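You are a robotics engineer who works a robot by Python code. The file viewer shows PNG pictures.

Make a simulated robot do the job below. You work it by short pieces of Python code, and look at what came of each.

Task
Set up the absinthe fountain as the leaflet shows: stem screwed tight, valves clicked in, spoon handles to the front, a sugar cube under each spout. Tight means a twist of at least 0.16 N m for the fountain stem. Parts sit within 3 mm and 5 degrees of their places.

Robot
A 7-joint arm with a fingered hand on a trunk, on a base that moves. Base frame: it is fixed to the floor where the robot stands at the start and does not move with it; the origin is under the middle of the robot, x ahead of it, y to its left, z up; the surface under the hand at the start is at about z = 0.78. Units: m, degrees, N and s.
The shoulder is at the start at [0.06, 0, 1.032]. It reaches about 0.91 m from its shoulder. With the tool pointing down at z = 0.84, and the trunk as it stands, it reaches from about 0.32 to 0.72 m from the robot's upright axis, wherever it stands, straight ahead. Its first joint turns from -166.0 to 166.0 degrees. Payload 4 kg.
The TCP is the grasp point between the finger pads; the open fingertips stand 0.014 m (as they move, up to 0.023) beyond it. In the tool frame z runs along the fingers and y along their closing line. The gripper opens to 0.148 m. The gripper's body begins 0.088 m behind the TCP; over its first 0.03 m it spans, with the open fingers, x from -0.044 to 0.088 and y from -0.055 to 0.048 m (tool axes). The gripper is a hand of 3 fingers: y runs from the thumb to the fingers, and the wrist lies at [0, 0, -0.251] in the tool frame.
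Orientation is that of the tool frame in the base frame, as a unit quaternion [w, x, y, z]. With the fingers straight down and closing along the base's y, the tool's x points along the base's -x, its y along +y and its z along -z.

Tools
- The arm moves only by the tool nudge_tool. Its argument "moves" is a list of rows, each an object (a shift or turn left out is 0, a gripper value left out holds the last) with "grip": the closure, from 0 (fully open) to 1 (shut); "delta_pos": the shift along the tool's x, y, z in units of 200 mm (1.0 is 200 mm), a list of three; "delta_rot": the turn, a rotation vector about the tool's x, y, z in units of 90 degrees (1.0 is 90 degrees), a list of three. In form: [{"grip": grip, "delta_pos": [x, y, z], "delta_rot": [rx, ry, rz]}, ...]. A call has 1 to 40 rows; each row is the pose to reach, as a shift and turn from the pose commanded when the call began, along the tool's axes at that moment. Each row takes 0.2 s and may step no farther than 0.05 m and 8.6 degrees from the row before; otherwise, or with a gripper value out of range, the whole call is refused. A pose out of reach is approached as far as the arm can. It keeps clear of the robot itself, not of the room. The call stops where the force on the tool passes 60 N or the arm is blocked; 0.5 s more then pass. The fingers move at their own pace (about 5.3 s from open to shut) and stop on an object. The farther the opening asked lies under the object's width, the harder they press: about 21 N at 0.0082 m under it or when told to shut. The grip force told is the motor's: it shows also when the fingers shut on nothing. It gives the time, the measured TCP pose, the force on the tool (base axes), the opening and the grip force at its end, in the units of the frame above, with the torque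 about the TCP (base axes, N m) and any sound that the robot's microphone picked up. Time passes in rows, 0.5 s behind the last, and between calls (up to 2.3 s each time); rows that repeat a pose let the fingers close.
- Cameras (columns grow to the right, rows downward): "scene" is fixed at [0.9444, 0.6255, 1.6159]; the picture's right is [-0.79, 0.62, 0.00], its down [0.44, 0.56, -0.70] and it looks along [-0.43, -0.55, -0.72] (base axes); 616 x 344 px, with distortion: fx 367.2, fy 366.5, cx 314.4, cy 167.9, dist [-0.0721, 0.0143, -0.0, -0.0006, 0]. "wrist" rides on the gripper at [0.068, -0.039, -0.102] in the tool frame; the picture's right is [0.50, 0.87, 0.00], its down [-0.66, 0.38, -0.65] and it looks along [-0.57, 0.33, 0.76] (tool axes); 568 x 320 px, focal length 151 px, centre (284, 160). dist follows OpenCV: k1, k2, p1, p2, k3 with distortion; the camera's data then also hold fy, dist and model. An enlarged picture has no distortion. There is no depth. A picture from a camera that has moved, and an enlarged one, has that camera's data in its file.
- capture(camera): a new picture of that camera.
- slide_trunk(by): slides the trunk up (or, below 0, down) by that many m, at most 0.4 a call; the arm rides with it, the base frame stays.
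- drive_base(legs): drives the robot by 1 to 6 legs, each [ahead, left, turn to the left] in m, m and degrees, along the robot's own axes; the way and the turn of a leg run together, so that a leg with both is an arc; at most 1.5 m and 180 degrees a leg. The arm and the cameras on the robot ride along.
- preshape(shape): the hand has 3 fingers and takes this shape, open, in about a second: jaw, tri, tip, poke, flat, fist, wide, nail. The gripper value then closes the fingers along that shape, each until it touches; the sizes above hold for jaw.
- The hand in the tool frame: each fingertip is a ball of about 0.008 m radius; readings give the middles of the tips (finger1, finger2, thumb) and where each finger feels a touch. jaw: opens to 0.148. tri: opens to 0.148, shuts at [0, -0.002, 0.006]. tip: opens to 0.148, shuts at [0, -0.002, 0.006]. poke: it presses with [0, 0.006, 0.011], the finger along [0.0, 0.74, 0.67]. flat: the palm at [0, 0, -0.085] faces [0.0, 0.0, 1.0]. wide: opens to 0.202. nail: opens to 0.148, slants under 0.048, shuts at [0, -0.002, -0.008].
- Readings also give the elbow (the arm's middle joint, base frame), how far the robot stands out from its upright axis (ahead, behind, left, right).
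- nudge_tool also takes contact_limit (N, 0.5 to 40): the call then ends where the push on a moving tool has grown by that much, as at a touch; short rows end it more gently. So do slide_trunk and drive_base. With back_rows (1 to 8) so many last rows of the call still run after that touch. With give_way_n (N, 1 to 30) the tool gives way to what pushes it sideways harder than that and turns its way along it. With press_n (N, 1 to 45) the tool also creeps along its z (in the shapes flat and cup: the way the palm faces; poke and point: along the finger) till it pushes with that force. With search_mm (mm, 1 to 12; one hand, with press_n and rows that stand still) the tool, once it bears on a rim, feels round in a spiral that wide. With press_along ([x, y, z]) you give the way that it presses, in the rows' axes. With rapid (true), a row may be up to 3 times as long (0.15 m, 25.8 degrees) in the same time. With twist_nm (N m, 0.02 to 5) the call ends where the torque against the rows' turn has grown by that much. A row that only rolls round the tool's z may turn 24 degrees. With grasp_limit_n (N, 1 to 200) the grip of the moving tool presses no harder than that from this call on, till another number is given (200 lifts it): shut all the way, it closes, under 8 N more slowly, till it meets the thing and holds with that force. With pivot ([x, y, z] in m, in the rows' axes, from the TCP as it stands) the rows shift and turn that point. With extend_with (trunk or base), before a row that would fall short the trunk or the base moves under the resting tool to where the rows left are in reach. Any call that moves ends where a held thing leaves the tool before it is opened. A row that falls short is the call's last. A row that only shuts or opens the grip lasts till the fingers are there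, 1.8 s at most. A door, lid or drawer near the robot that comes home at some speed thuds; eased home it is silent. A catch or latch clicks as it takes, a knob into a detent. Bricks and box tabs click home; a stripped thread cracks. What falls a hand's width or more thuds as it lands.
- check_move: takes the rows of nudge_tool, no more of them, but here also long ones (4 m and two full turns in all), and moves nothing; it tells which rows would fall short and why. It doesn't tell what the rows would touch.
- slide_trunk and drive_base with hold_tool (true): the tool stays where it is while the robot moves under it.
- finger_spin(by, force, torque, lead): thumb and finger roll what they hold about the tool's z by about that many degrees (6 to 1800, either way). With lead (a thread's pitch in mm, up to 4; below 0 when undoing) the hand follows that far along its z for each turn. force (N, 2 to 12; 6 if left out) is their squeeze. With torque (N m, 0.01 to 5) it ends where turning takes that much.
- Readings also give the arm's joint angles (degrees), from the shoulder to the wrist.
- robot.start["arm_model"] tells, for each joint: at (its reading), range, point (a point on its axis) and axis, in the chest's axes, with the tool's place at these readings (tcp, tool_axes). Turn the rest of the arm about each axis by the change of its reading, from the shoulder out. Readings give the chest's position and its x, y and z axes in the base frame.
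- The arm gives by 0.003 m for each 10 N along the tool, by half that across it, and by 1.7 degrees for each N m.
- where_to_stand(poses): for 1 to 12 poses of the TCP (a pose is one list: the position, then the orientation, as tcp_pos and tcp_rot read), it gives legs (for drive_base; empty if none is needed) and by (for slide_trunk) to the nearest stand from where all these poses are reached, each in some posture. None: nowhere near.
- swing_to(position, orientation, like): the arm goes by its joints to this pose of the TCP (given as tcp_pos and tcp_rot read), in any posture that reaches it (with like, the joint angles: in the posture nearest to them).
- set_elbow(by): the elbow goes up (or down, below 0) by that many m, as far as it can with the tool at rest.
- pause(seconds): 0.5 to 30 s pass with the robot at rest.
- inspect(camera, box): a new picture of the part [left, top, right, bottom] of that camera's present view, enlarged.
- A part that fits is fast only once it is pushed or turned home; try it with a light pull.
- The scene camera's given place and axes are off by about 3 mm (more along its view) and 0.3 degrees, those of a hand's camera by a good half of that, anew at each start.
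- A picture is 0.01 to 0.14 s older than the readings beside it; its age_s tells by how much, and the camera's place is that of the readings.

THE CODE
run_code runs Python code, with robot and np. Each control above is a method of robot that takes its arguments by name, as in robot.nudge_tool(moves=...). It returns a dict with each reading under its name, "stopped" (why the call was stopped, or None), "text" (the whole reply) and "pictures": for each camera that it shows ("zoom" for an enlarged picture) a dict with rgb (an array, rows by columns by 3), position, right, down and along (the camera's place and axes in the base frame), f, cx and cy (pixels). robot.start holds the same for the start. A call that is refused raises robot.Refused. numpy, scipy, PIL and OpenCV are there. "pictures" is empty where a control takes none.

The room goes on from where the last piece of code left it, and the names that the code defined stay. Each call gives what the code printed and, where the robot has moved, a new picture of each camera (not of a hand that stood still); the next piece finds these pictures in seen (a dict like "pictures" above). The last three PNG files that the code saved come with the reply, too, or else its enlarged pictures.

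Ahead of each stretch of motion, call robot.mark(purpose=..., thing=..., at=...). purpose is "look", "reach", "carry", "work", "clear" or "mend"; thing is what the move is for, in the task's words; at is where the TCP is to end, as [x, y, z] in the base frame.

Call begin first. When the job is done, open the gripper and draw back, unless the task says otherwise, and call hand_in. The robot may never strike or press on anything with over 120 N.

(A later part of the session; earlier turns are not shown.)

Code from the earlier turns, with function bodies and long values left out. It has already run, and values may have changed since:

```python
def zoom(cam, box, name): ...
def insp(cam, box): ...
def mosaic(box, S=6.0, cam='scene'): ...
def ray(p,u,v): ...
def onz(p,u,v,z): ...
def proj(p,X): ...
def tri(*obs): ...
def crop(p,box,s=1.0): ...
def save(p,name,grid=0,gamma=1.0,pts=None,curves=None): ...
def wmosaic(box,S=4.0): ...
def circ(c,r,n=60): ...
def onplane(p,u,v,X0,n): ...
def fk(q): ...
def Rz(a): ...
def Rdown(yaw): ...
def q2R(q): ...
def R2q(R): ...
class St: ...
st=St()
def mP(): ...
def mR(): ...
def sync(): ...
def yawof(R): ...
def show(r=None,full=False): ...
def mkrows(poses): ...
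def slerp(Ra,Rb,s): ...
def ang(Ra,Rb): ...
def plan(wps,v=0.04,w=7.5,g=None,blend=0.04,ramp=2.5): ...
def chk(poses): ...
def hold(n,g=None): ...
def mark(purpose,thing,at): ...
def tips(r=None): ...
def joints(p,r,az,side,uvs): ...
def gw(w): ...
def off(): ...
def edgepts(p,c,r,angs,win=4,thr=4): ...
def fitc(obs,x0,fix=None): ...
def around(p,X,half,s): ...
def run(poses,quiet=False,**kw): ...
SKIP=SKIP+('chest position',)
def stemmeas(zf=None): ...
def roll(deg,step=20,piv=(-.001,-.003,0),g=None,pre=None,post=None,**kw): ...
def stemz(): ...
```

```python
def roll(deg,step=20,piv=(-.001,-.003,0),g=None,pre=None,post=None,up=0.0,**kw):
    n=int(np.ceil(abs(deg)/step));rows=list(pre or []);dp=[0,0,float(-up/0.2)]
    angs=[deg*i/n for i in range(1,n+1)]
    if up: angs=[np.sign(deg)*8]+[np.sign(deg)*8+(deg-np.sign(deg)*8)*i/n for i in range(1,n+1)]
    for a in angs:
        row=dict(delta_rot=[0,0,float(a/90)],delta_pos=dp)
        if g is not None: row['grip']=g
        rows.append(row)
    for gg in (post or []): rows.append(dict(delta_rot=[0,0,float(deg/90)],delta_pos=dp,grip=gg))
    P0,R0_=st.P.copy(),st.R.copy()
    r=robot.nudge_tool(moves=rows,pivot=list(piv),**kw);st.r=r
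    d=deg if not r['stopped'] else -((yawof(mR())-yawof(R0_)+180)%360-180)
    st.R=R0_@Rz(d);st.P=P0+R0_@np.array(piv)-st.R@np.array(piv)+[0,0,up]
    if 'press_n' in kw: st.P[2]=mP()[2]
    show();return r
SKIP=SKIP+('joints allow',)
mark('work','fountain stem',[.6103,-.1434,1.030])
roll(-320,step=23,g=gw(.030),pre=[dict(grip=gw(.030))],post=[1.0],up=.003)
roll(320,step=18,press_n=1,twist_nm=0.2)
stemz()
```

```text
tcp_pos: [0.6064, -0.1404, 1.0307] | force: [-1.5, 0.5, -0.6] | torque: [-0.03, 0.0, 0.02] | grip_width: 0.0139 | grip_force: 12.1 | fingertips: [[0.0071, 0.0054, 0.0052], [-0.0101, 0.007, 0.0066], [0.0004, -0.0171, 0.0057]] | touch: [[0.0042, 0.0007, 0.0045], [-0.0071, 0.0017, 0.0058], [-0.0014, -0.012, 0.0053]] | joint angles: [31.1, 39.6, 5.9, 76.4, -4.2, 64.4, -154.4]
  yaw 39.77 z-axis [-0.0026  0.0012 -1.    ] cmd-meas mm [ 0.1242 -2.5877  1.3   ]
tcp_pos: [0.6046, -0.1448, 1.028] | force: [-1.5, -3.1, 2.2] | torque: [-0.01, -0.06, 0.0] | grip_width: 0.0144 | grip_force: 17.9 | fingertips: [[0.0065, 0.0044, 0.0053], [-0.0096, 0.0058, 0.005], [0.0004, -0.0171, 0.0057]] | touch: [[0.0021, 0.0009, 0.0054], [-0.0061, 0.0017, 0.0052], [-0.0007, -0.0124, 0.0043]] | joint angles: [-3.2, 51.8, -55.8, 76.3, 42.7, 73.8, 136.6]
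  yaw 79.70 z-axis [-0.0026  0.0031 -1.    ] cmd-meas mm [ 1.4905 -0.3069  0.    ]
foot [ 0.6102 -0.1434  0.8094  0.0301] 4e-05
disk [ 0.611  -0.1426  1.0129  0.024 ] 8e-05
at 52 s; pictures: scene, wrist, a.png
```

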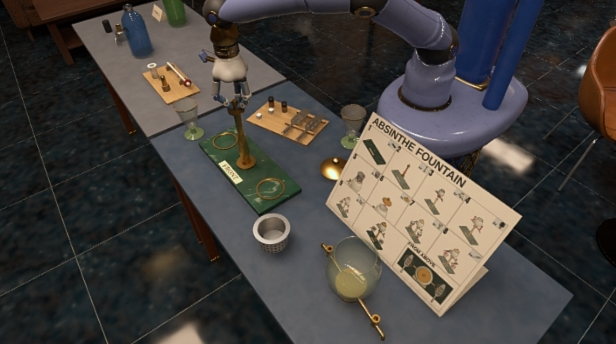

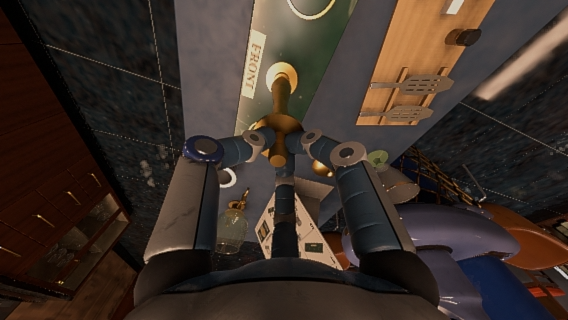

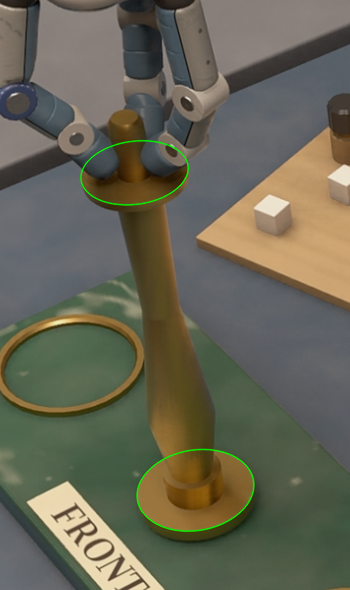

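```python
mark('work','fountain stem',[.6103,-.1434,1.029])
roll(-320,step=23,g=gw(.030),pre=[dict(grip=gw(.030))],post=[1.0],up=.003)
roll(320,step=13,press_n=1,twist_nm=0.2)
stemz()
```

```text
tcp_pos: [0.606, -0.1415, 1.03] | force: [-1.4, -0.3, -0.2] | torque: [0.01, 0.02, 0.03] | grip_width: 0.0131 | grip_force: 13.0 | fingertips: [[0.0082, 0.0042, 0.0061], [-0.0098, 0.0075, 0.0048], [0.0004, -0.0171, 0.0057]] | touch: [[0.002, 0.0012, 0.0065], [-0.0075, 0.0027, 0.0054], [0.0002, -0.0117, 0.0057]] | joint angles: [35.0, 40.0, 12.0, 76.3, -8.1, 64.8, -152.4]
  yaw 40.24 z-axis [-0.0002  0.0063 -1.    ] cmd-meas mm [ 0.5242 -1.4877  1.    ]
tcp_pos: [0.6068, -0.1443, 1.0279] | force: [0.5, -1.6, 2.1] | torque: [0.0, -0.01, 0.01] | grip_width: 0.0135 | grip_force: 18.3 | fingertips: [[0.0079, 0.004, 0.0036], [-0.0088, 0.0064, 0.0048], [0.0002, -0.016, 0.0047]] | touch: [[0.0041, 0.001, 0.0067], [-0.0074, 0.0021, 0.0048], [-0.0003, -0.012, 0.0054]] | joint angles: [-1.8, 49.9, -52.2, 76.6, 39.7, 72.0, 138.3]
  yaw 79.61 z-axis [ 0.0044  0.001  -1.    ] cmd-meas mm [-0.7095 -0.8069  0.    ]
foot [ 0.6101 -0.1434  0.808   0.0301] 7e-05
disk [ 0.6111 -0.1424  1.0115  0.024 ] 0.00013
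at 63 s; pictures: scene, wrist, a.png
```

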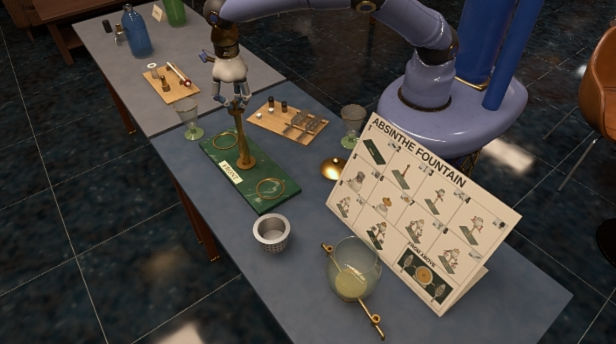

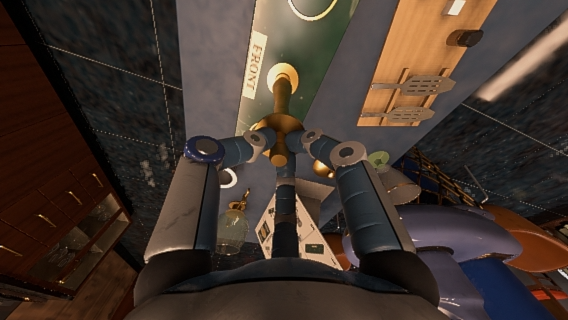

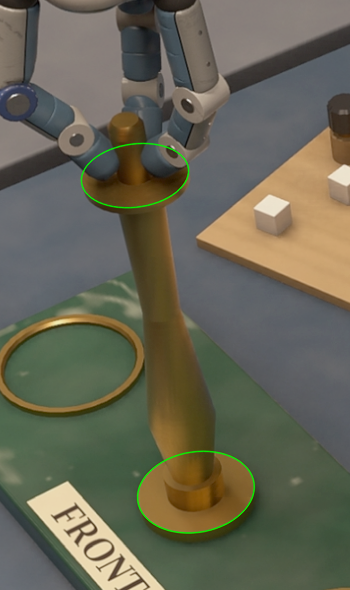

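```python
mark('work','fountain stem',[.6103,-.1434,1.029])
roll(-270,step=23,g=gw(.030),pre=[dict(grip=gw(.030))],post=[1.0],up=.003)
roll(270,step=8,press_n=1,twist_nm=0.2)
stemz()
```

```text
tcp_pos: [0.6093, -0.1411, 1.0292] | force: [-1.4, 0.3, 0.5] | torque: [-0.02, 0.02, 0.0] | grip_width: 0.0128 | grip_force: 12.3 | fingertips: [[0.0086, 0.0044, 0.005], [-0.0117, 0.007, 0.0061], [0.0, -0.0156, 0.0053]] | touch: [[0.0044, 0.0022, 0.0048], [-0.0083, 0.0027, 0.0053], [0.0008, -0.0102, 0.0049]] | joint angles: [31.0, 39.7, 6.1, 76.2, -4.3, 64.1, -104.6]
  yaw -9.64 z-axis [ 0.002  -0.0002 -1.    ] cmd-meas mm [-0.5452 -0.4149  1.7   ]
tcp_pos: [0.6028, -0.1508, 1.0244] | force: [-4.6, -12.9, 1.6] | torque: [-0.05, -0.03, -0.02] | grip_width: 0.0133 | grip_force: 17.6 | fingertips: [[0.0033, 0.0007, 0.0024], [-0.0052, 0.0072, 0.0031], [0.0002, -0.0145, 0.0041]] | touch: [[-0.0013, -0.0007, 0.0023], [-0.0051, 0.0019, 0.0033], [-0.0028, -0.0107, 0.0043]] | joint angles: [0.0, 49.0, -49.1, 76.6, 37.0, 70.6, 139.2]
  yaw 79.70 z-axis [ 0.0013 -0.0015 -1.    ] cmd-meas mm [3.2905 5.6931 0.    ]
foot [ 0.6101 -0.1434  0.8073  0.0301] 6e-05
disk [ 0.611  -0.1424  1.0108  0.024 ] 0.0001
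at 78 s; pictures: scene, wrist, a.png
```

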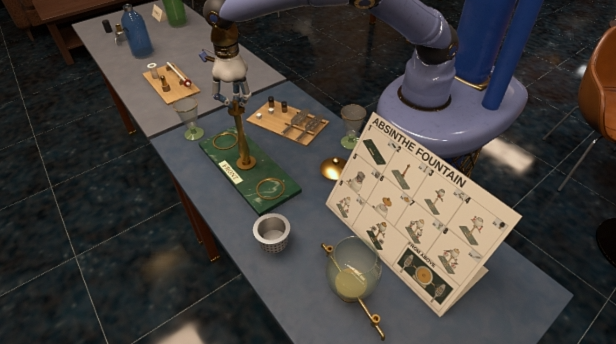

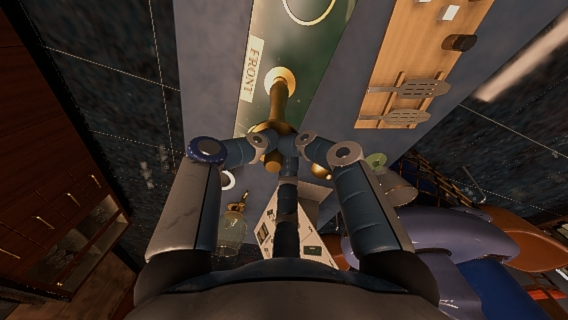

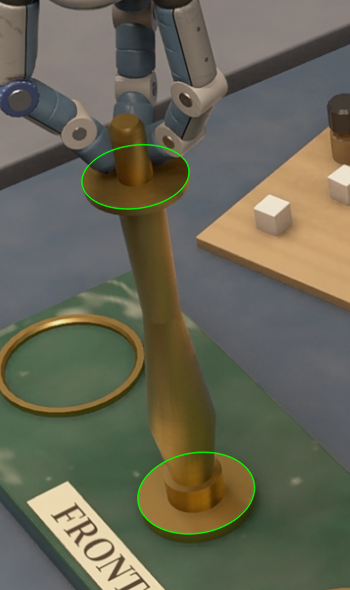

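```python
mark('work','fountain stem',[.6103,-.1432,1.0145])
run(hold(1,gw(.066)))
st.P=mP()
ps=plan([([.6103,-.1432,1.026],Rdown(120)),([.6103,-.1432,1.0145],Rdown(150))],v=0.01,w=8,blend=.004)
run(ps)
W9=wmosaic([200,50,370,190],5);save(W9,'a.png',50,0.8,curves=[circ([.6103,-.1432,1.011],.024)],pts=tips())
M3=mosaic([205,60,300,130]);save(crop(M3,[0,0,400,420],2),'b.png',50,0.8,pts=tips())
```

```text
tcp_pos: [0.6015, -0.1542, 1.026] | force: [-0.3, -0.6, -0.4] | mean force: [-0.69, -0.6, -0.52] | torque: [-0.03, 0.03, -0.01] | grip_width: 0.0692 | grip_force: 0.2 | fingertips: [[0.0368, 0.0208, 0.006], [-0.0376, 0.0211, 0.0061], [0.0, -0.0418, 0.0063]] | joint angles: [0.5, 49.1, -49.3, 76.5, 37.0, 70.7, 139.5]
  yaw 78.80 z-axis [ 0.0007 -0.0072 -1.    ] cmd-meas mm [ 4.5905  9.0931 -1.6   ]
tcp_pos: [0.6143, -0.1329, 1.0138] | force: [-0.3, -0.5, -0.3] | torque: [0.01, -0.02, -0.01] | grip_width: 0.067 | grip_force: 0.1 | fingertips: [[0.0362, 0.0207, 0.0059], [-0.0365, 0.0207, 0.0061], [-0.0007, -0.0408, 0.0065]] | joint angles: [6.1, 45.3, -33.6, 76.5, 25.4, 65.7, 77.9]
  yaw 150.09 z-axis [-0.0005 -0.0019 -1.    ] cmd-meas mm [ -4.  -10.3   0.7]
at 84 s; pictures: scene, wrist, a.png, b.png
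```

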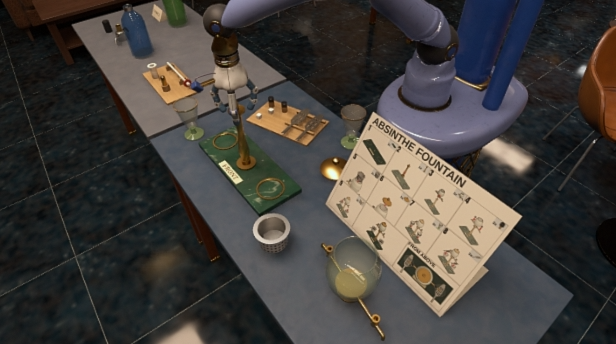

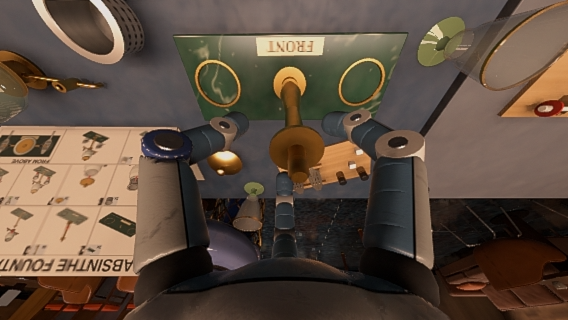

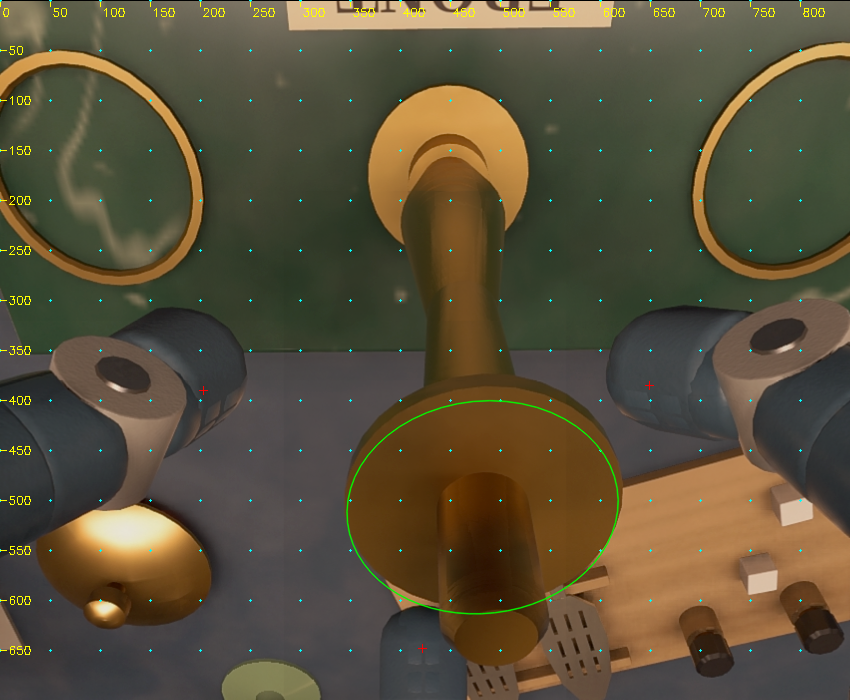

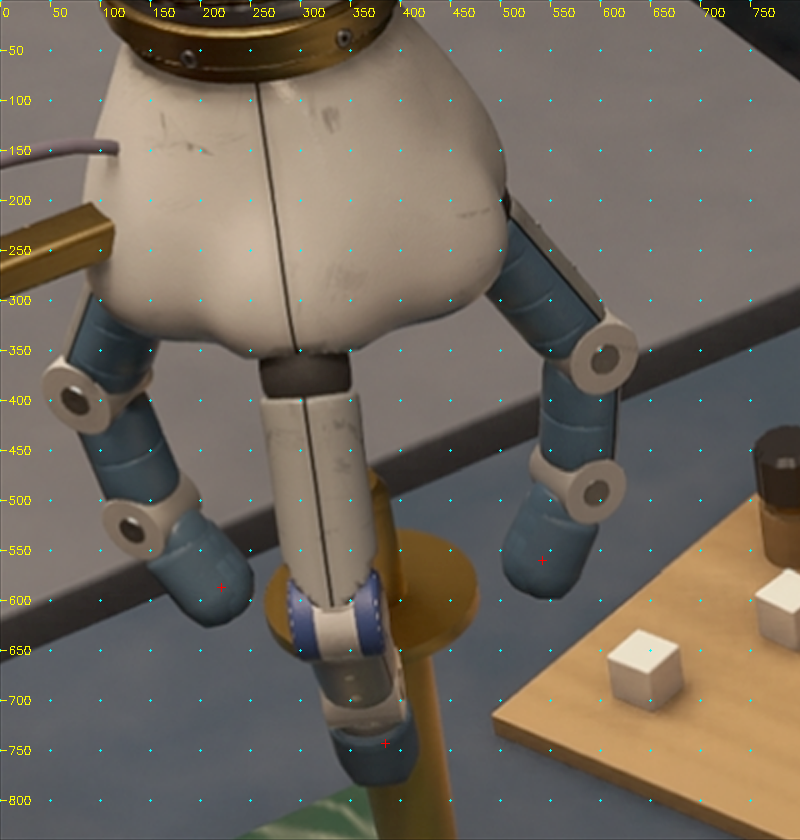

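```python
W9f=wmosaic([0,0,568,220],4)
st.P=st.P+np.array([.0046,.0091,-.0016])
mark('work','fountain stem',[.6108,-.1434,1.014])
ps=plan([([.6108,-.1436,1.0138],None)],v=0.006,g=gw(.056))
ps+=[(ps[-1][0],st.R,1.0)]*3
run(ps)
```

```text
tcp_pos: [0.6116, -0.1442, 1.0147] | force: [-0.4, 1.2, -0.4] | mean force: [-0.15, 0.73, 0.47] | torque: [0.02, -0.02, -0.02] | grip_width: 0.0415 | grip_force: 18.2 | fingertips: [[0.0251, 0.0136, 0.0056], [-0.0264, 0.0146, 0.0063], [0.0006, -0.0269, 0.0056]] | touch: [[0.0204, 0.012, 0.0052], [-0.0209, 0.0134, 0.0056], [-0.0006, -0.0225, 0.0058]] | joint angles: [7.2, 45.5, -33.6, 76.1, 25.4, 66.0, 77.0]
  yaw 149.73 z-axis [-0.0025 -0.0014 -1.    ] cmd-meas mm [-0.8  0.6 -0.9]
at 86 s; pictures: scene, wrist, 293_zoom.png, 294_zoom.png, 295_zoom.png
```

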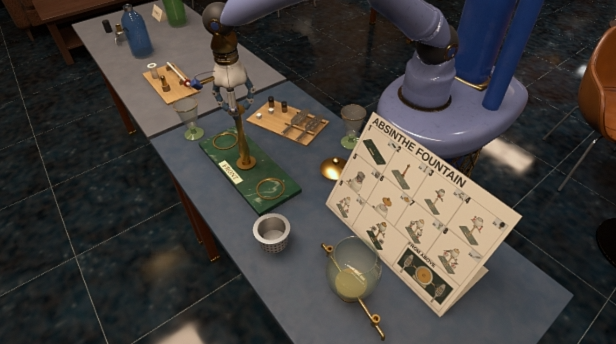

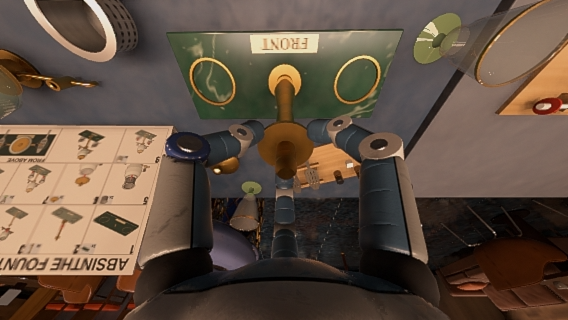

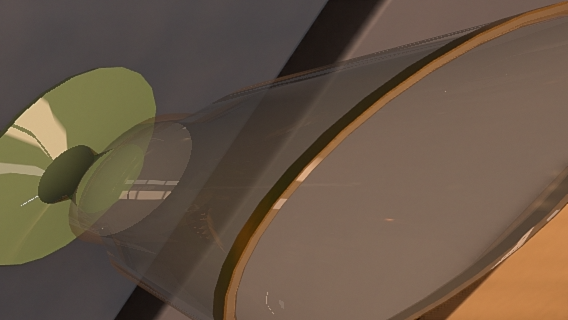

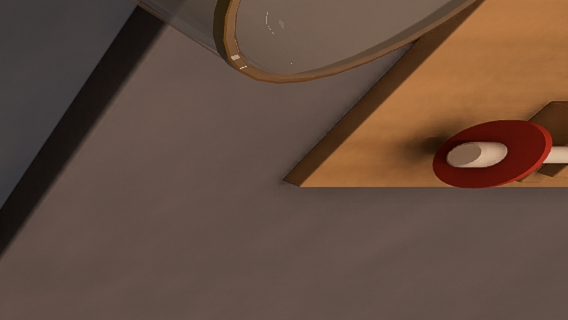

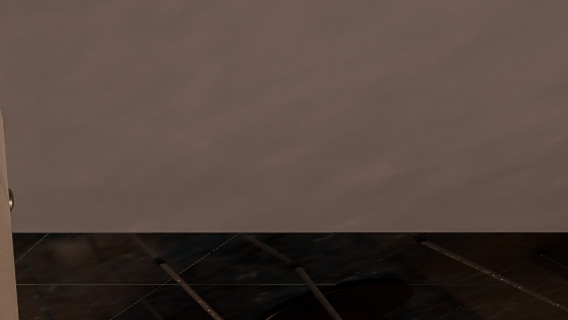

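```python
mark('work','fountain stem',st.P)
roll(48,step=1.5,piv=(0,0.001,0),twist_nm=0.22)
```

```text
tcp_pos: [0.6112, -0.1438, 1.0146] | force: [-1.8, 0.4, 0.0] | torque: [0.0, -0.02, 0.21] | grip_width: 0.0411 | grip_force: 17.9 | fingertips: [[0.0258, 0.0135, 0.005], [-0.024, 0.0161, 0.0055], [0.0006, -0.0269, 0.0056]] | touch: [[0.0219, 0.0106, 0.0041], [-0.0198, 0.0135, 0.0051], [-0.0002, -0.0217, 0.0059]] | joint angles: [6.8, 45.7, -34.3, 76.1, 26.1, 66.2, 80.6] | stopped in row 4: the torque grew by the amount asked; the commanded pose is now the measured one
  yaw 145.92 z-axis [-0.0038  0.0012 -1.    ] cmd-meas mm [-0.3397  0.1622 -0.8   ]
at 88 s; pictures: scene, wrist
```

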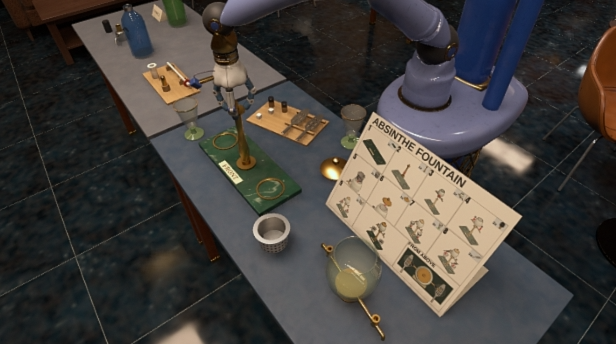

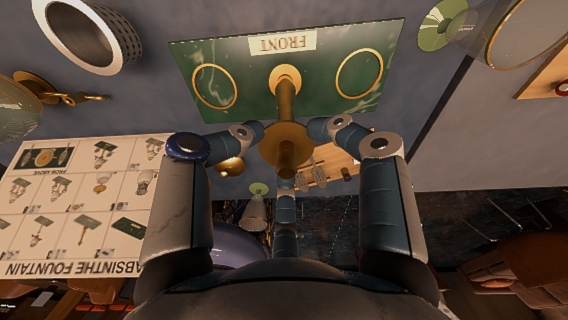

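```python
sync()
bowl=np.array([.6305,.3652])
p0=st.P.copy()
mark('clear','fountain stem',p0+[0,0,.06])
ps0=hold(1,gw(.07))
ps=plan([(p0+[0,0,.075],Rdown(152)),([bowl[0],bowl[1],1.06],Rdown(190)),([bowl[0],bowl[1],.985],None)],g=0.0,blend=[.03,.05])
chk(ps)
run(ps0,quiet=True)
mark('reach','bowl',[bowl[0],bowl[1],.8935])
run(ps)
W10=wmosaic([120,20,450,220],4);save(W10,'a.png',100,0.9,curves=[circ([bowl[0],bowl[1],.78+h],r) for r,h in [(.037,.042),(.0465,.1675)]],pts=[[.6138,.2666,.828],[.6475,.4634,.828]])
```

```text
19 rows: every row is in reach
fingertips at the last pose, as now bent (base frame): [[0.661, 0.358, 0.979], [0.613, 0.347, 0.978], [0.629, 0.393, 0.978]]
tcp_pos: [0.6343, 0.3665, 0.9846] | force: [-0.4, 0.2, -1.2] | torque: [0.0, -0.01, 0.02] | grip_width: 0.148 | grip_force: 0.1 | fingertips: [[0.0711, 0.0412, 0.0057], [-0.0705, 0.0409, 0.0056], [0.0006, -0.0818, 0.006]] | joint angles: [-37.0, 48.6, -18.7, 70.6, 15.7, 63.3, 97.5]
  yaw -170.36 z-axis [ 0.0002 -0.002  -1.    ] cmd-meas mm [-3.8 -1.3  0.4]
at 93 s; pictures: scene, wrist, a.png
```

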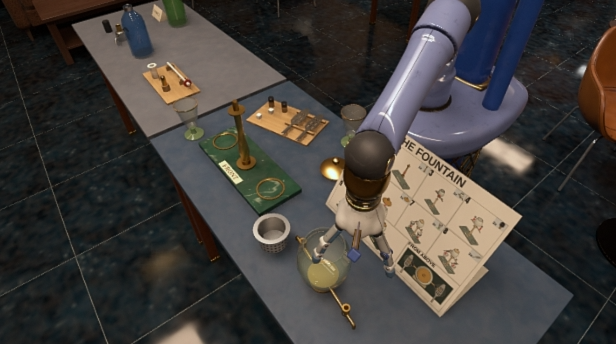

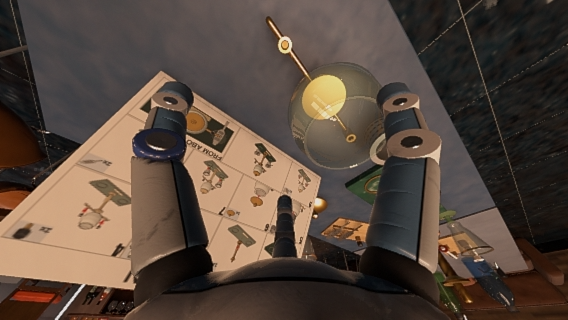

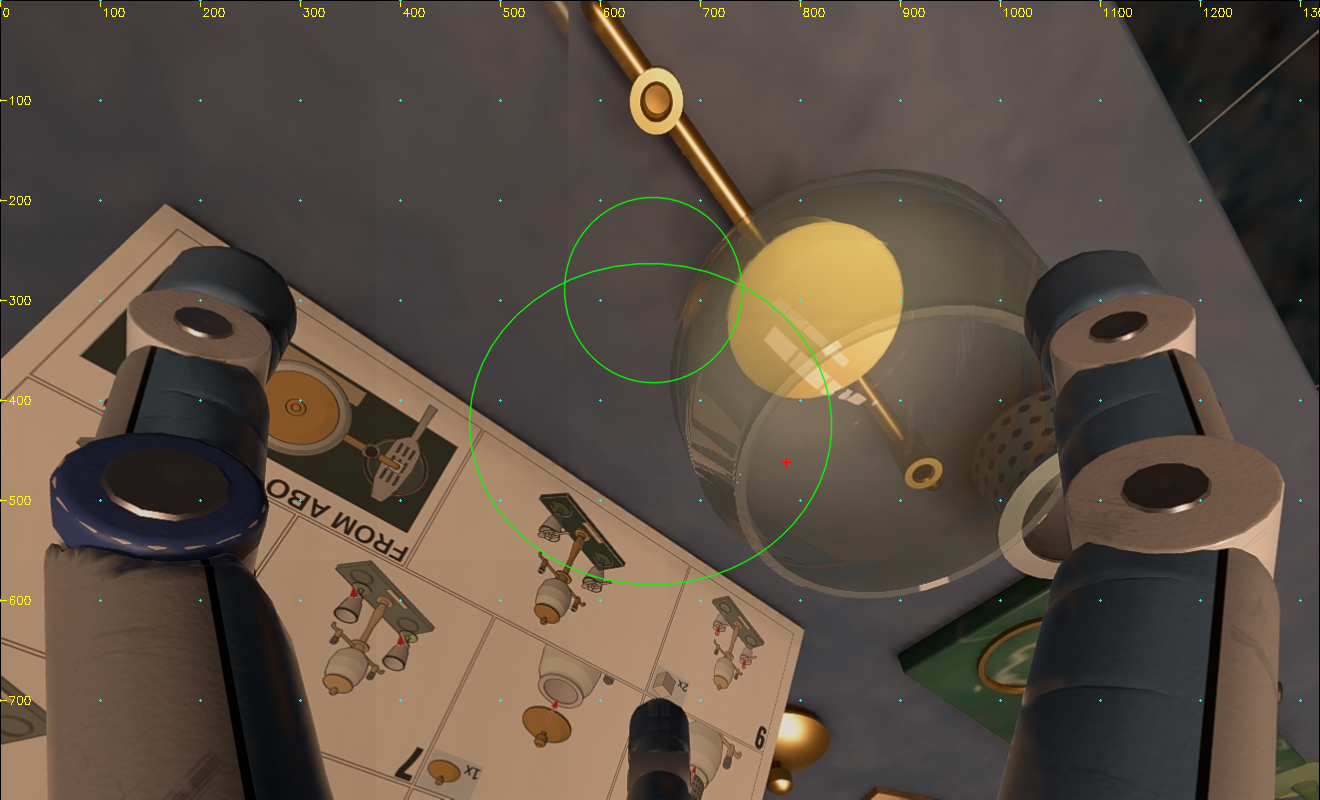

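```python
M4=mosaic([240,190,410,344]);
s1=onz(W10,656,101,.828);s2=onz(W10,924,473,.828);print(s1,s2,(s1+s2)/2,np.degrees(np.arctan2(*(s1-s2)[1::-1])),np.linalg.norm(s1-s2))
c=(s1+s2)/2
def cfit(views,c,r,fix=None,wins=(8,3,2),angs=range(0,360,6),thr=2):
    y=np.array(list(c)+[r])
    for w in wins:
        obs=[(v[0],edgepts(v[0],y[:3],y[3],v[1],win=w,thr=thr)) if isinstance(v,tuple) else (v,edgepts(v,y[:3],y[3],angs,win=w,thr=thr)) for v in views]
        y,e=fitc(obs,y,fix)
    return y,e
fl,e=cfit([W10,M4],[c[0],c[1],.822],.037);print('floor',fl,e)
rim,e=cfit([W10,M4],[c[0],c[1],.9475],.0465,wins=(4,2));print('rim',rim,e)
save(M4,'a.png',100,0.8,curves=[circ(fl[:3],fl[3]),circ(rim[:3],rim[3]),circ([.6977,.137,.8444],.0469)],pts=[s1,s2])
```

```text
[0.6825 0.4065 0.828 ] [0.6537 0.2087 0.828 ] [0.6681 0.3076 0.828 ] 81.73565483739776 0.1999337337605398
floor [0.6688 0.3097 0.8281 0.0359] 8e-05
rim [0.6677 0.3077 0.9481 0.0459] 0.0002
at 93 s; pictures: a.png
```

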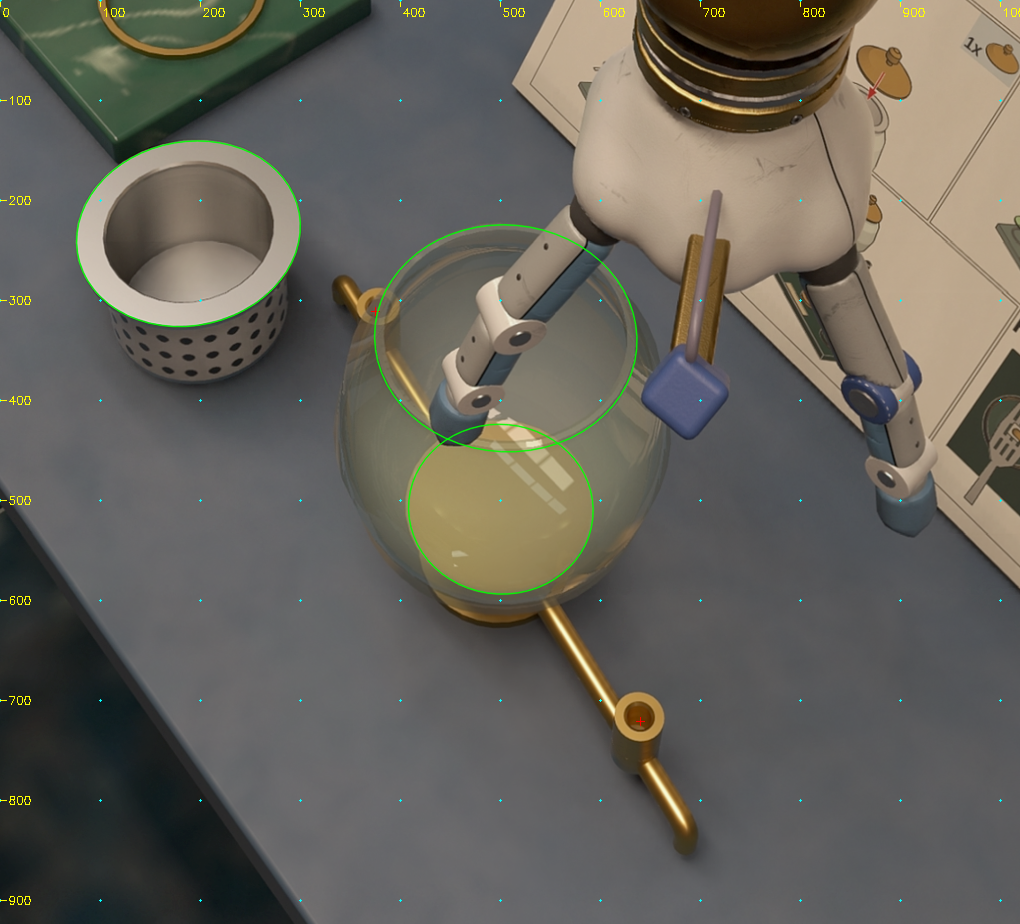

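```python
def soft(a=0.7,b=0.4):
    st.P=st.P+(mP()-st.P)*a; st.R=slerp(st.R,mR(),b)
soft(0.9,0.6)
print(tri((W10,656,101),(M4,639,716)),tri((W10,924,473),(M4,378,306)))
bowl=np.array([.668,.3077])
mark('reach','bowl',[bowl[0],bowl[1],.8935])
ps=plan([([bowl[0],bowl[1],.975],Rdown(190)),([bowl[0],bowl[1],.8935],None)],v=0.025,blend=.02,g=0.0)
run(ps)
M4=mosaic([240,190,410,344]);W11=wmosaic([100,0,470,280],3)
rim,e=cfit([W11,M4],[.668,.3077,.948],.046,wins=(5,2));print('rim',rim,e)
save(W11,'a.png',100,0.9,curves=[circ(rim[:3],rim[3])])
```

```text
(array([0.6829, 0.4065, 0.8325]), [0.0003, 0.0003]) (array([0.6534, 0.2099, 0.8308]), [0.0011, 0.0011])
tcp_pos: [0.6682, 0.3081, 0.8943] | force: [-0.5, 0.1, 0.6] | torque: [0.03, 0.0, -0.01] | grip_width: 0.148 | grip_force: 0.0 | fingertips: [[0.0711, 0.0412, 0.0057], [-0.0705, 0.0409, 0.0056], [0.0006, -0.0818, 0.006]] | joint angles: [-29.2, 57.8, -17.0, 69.8, 17.7, 54.8, 89.9]
  yaw -170.36 z-axis [ 0.002   0.0002 -1.    ] cmd-meas mm [-0.2 -0.4 -0.8]
rim [0.6681 0.3071 0.9487 0.0454] 0.00013
at 96 s; pictures: scene, wrist, a.png
```

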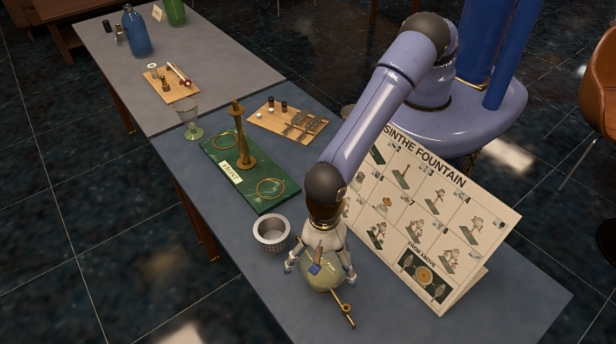

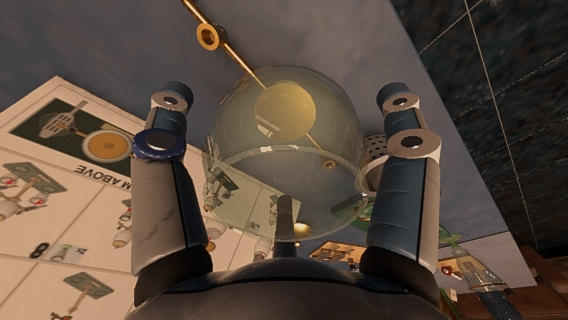

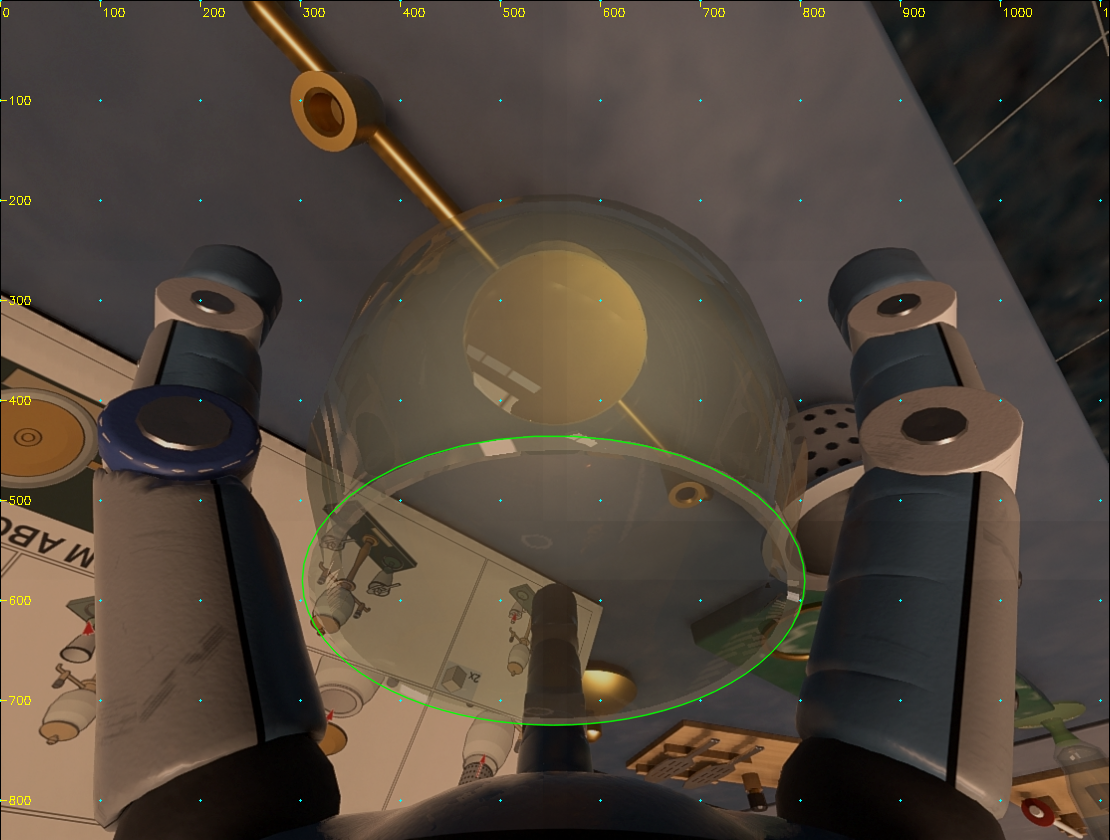

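```python
sA,e=tri((W10,656,101),(M4,639,716),(W11,324,111));print(sA,e)
sB,e=tri((W10,924,473),(M4,378,306),(W11,687,494));print(sB,e)
mark('reach','bowl',st.P)
run(hold(4,1.0),grasp_limit_n=15)
W12=wmosaic([100,0,470,280],3);save(W12,'a.png',100,0.9,curves=[circ(rim[:3],rim[3])],pts=[sA,sB])
r_bowl=st.r
```

```text
[0.6823 0.4055 0.8281] [0.001, 0.0008, 0.0008]
[0.6535 0.2095 0.8304] [0.001, 0.0012, 0.0007]
tcp_pos: [0.6682, 0.308, 0.8947] | force: [0.6, -1.4, 0.9] | mean force: [0.02, -0.48, 0.29] | torque: [0.03, 0.0, 0.0] | grip_width: 0.1148 | grip_force: 15.2 | fingertips: [[0.055, 0.0316, 0.0061], [-0.0599, 0.0336, 0.0067], [0.0003, -0.0627, 0.0062]] | touch: [[0.051, 0.0291, 0.0078], [-0.0546, 0.0322, 0.0076], [-0.0008, -0.0578, 0.0065]] | joint angles: [-29.1, 57.8, -16.9, 69.9, 17.7, 54.8, 89.9]
  yaw -170.36 z-axis [ 0.002   0.0002 -1.    ] cmd-meas mm [-0.2 -0.3 -1.2]
at 98 s; pictures: scene, wrist, a.png
```

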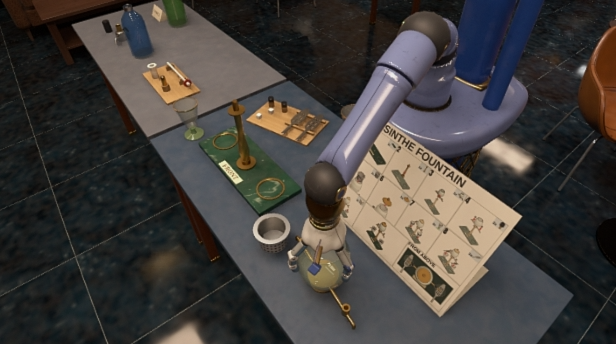

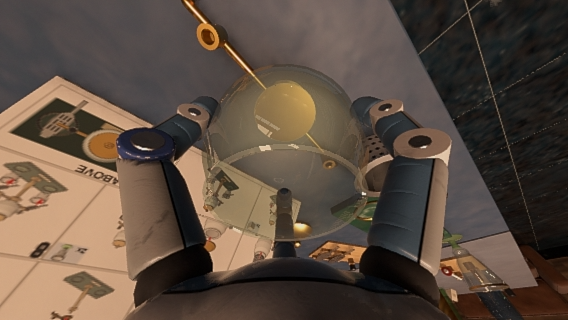

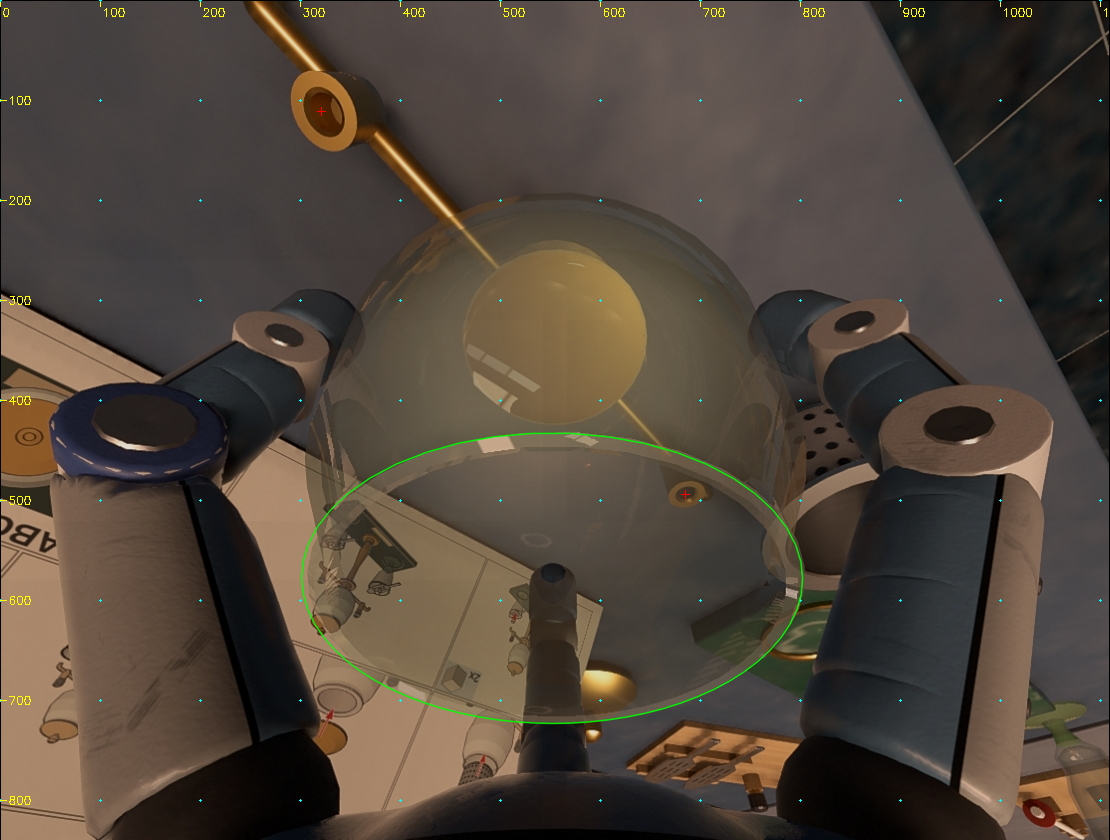

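```python
ax=np.array([.6107,-.1432])
p0=st.P.copy()
ps=plan([(p0+[0,0,.17],None),([.635,.12,1.195],Rdown(196)),([ax[0],ax[1],1.195],Rdown(198.8)),([ax[0],ax[1],1.167],None)],v=0.035,blend=[.08,.06,.02],ramp=3)
chk(ps)
mark('carry','bowl',[ax[0],ax[1],1.126])
run(ps)
M5=mosaic([170,20,300,140]);W13=wmosaic([100,0,470,280],3)
zf=mP()[2]-.1147
d=np.array([np.cos(np.radians(90.49)),np.sin(np.radians(90.49)),0])
a3=np.array([ax[0],ax[1],0])
M5c=crop(M5,[0,0,780,720],1.5)
save(M5c,'a.png',100,0.7,curves=[circ(a3+[0,0,zf+.1685],.046)],pts=[a3+[0,0,zf+.05]+s*.099*d for s in (1,-1)])
save(W13,'b.png',100,0.9,curves=[circ(a3+[0,0,zf+.1685],.046)],pts=[a3+[0,0,zf+.05]+s*.099*d for s in (1,-1)])
```

```text
23 rows: every row is in reach
fingertips at the last pose, as now bent (base frame): [[0.671, -0.156, 1.16], [0.563, -0.195, 1.16], [0.589, -0.084, 1.16]]
tcp_pos: [0.6091, -0.1434, 1.1652] | force: [0.2, 0.3, -6.7] | torque: [0.05, -0.03, 0.0] | grip_width: 0.1147 | grip_force: 14.9 | fingertips: [[0.0557, 0.0309, 0.0055], [-0.0591, 0.0338, 0.0065], [-0.0002, -0.0627, 0.0069]] | touch: [[0.051, 0.0294, 0.0072], [-0.0547, 0.031, 0.0074], [0.0002, -0.0582, 0.0077]] | joint angles: [14.0, 37.7, -26.0, 58.4, 15.7, 87.1, 35.6]
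  yaw -161.58 z-axis [-0.0029  0.0056 -1.    ] cmd-meas mm [1.6 0.2 1.8]
at 103 s; pictures: scene, wrist, a.png, b.png
```

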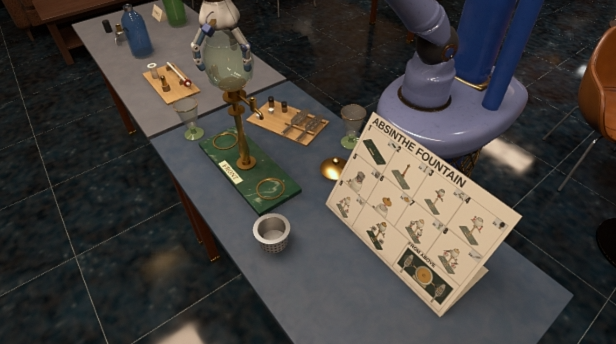

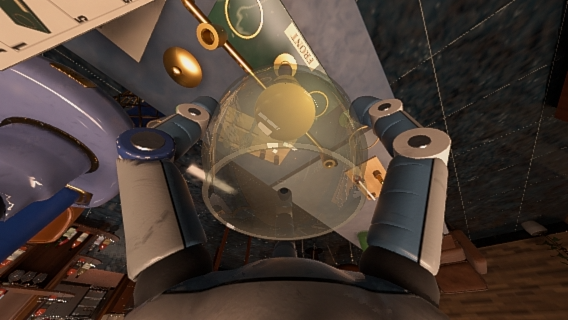

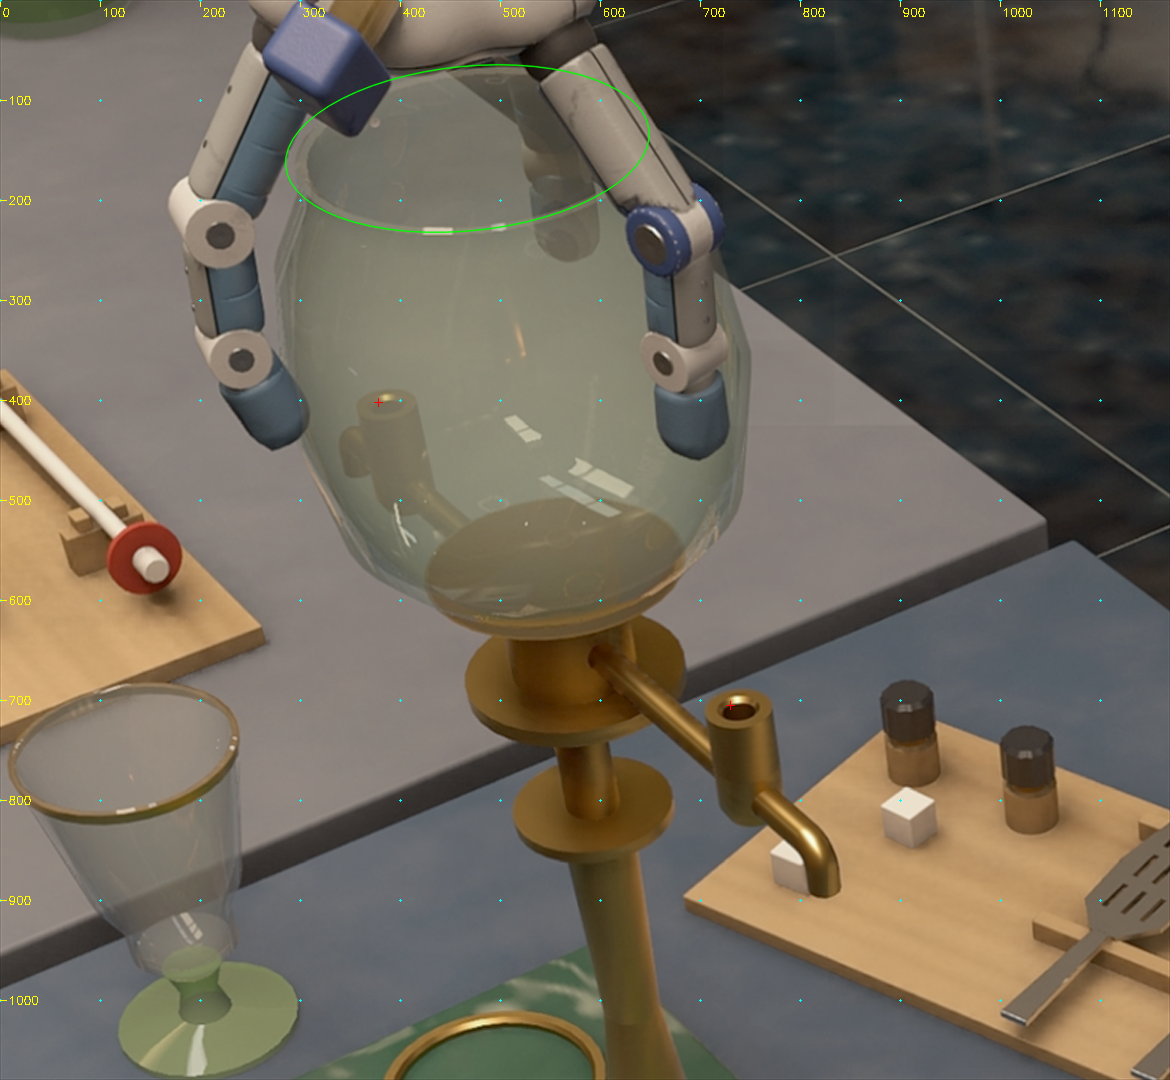

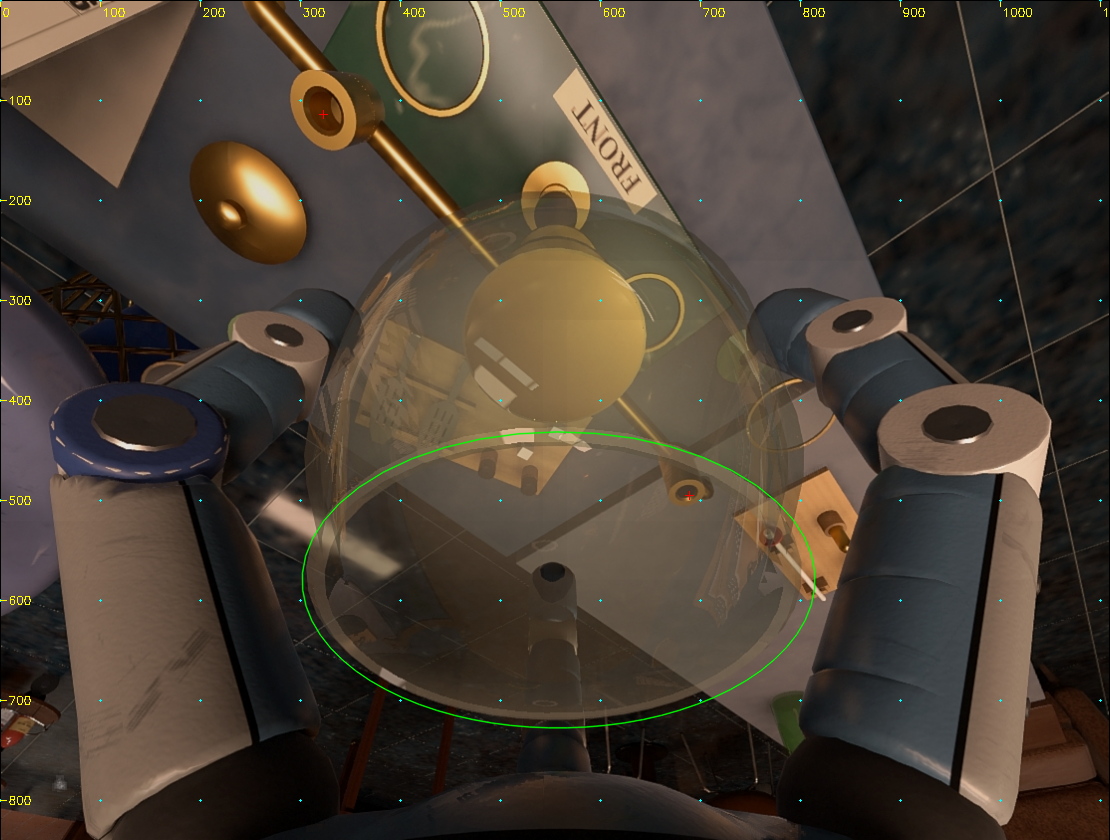

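```python
sA,e=tri((M5c,739,708),(W13,323,110));print(sA,e)
sB,e=tri((M5c,387,404),(W13,686,492));print(sB,e)
print((sA+sB)/2,np.degrees(np.arctan2(*(sA-sB)[1::-1])),np.linalg.norm(sA-sB))
for z in (1.099,1.1005):
    a,b=onz(M5c,739,708,z),onz(M5c,387,404,z);print(z,(a+b)/2,np.degrees(np.arctan2(*(a-b)[1::-1])),np.linalg.norm(a-b))
dk,e=cfit([(M5c,list(range(-50,40,5))+list(range(100,200,5)))],[.611,-.1424,1.0108],.024,{2:1.0108},wins=(4,2));print('disk',dk,e)
ft,e=cfit([(M5c,list(range(-70,20,5))+list(range(130,200,5)))],[.609,-.1434,zf+.005],.032,{2:zf+.005},wins=(8,4,2));print('foot',ft,e)
save(crop(M5c,[400,560,900,940],2),'a.png',0,0.7,curves=[circ(dk[:3],dk[3]),circ(ft[:3],ft[3]),circ(ft[:3]-[0,0,.005],ft[3])])
```

```text
[ 0.609  -0.0431  1.099 ] [0.0011, 0.0011]
[ 0.6111 -0.2381  1.1016] [0.0007, 0.0007]
[ 0.6101 -0.1406  1.1003] 90.62302789440133 0.19499614683337074
1.099 [ 0.6083 -0.1427  1.099 ] 90.3067316479124 0.19871561527917508
1.1005 [ 0.6093 -0.1405  1.1005] 90.30673164791234 0.19813895940198642
disk [ 0.611  -0.1428  1.0108  0.0239] 6e-05
foot [ 0.607  -0.1464  1.0555  0.0319] 6e-05
at 103 s; pictures: a.png
```

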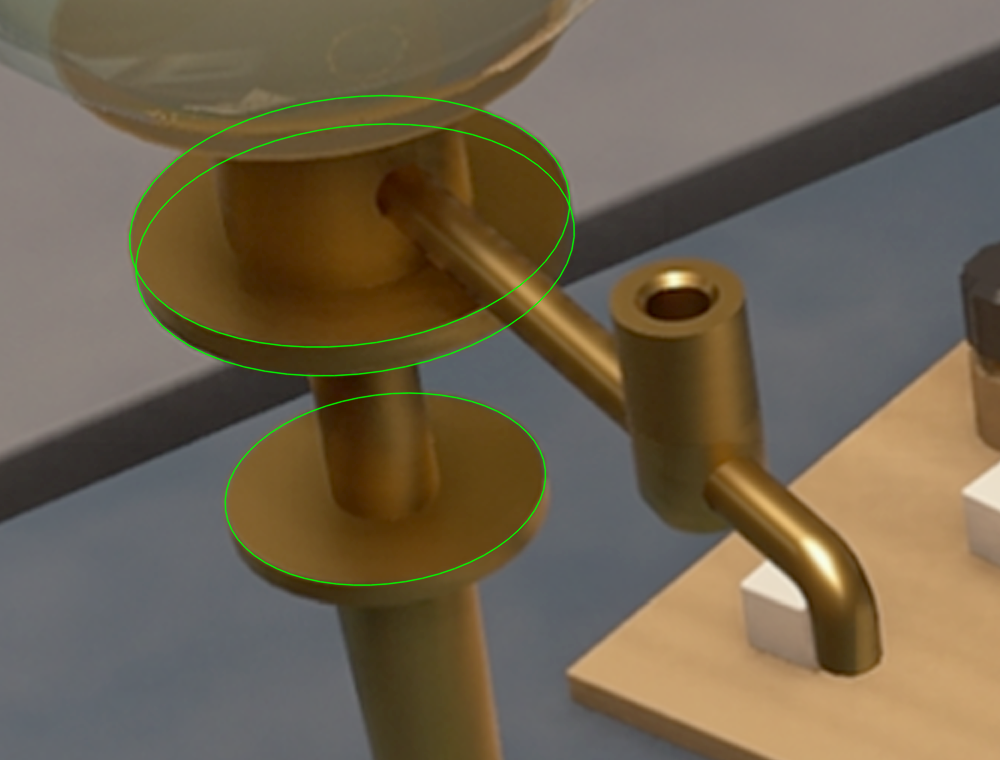

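```python
p0=st.P.copy()
mark('carry','bowl',p0+[.0022,-.0007,-.04])
ps=plan([(p0+[.0022,-.0007,-.004],None),(p0+[.0022,-.0007,-.044],None)],v=0.004,ramp=1,blend=.002)
run(ps,contact_limit=7)
```

```text
tcp_pos: [0.6118, -0.1438, 1.1258] | force: [0.9, 2.8, -4.1] | torque: [0.12, -0.07, 0.0] | grip_width: 0.1147 | grip_force: 15.1 | fingertips: [[0.0557, 0.0309, 0.0055], [-0.059, 0.033, 0.0063], [0.0001, -0.0639, 0.0059]] | touch: [[0.051, 0.0282, 0.0073], [-0.0553, 0.0303, 0.0067], [0.0003, -0.0595, 0.0076]] | joint angles: [13.6, 38.4, -25.4, 64.5, 16.4, 80.5, 34.8] | stopped in row 13: the force on the tool changed by as much as was asked; the commanded pose now lies on the row's line, as far along as the tool got
  yaw -161.70 z-axis [ 0.004   0.0128 -0.9999] cmd-meas mm [ 1.1    -0.1     0.0386]
at 107 s; pictures: scene, wrist
```

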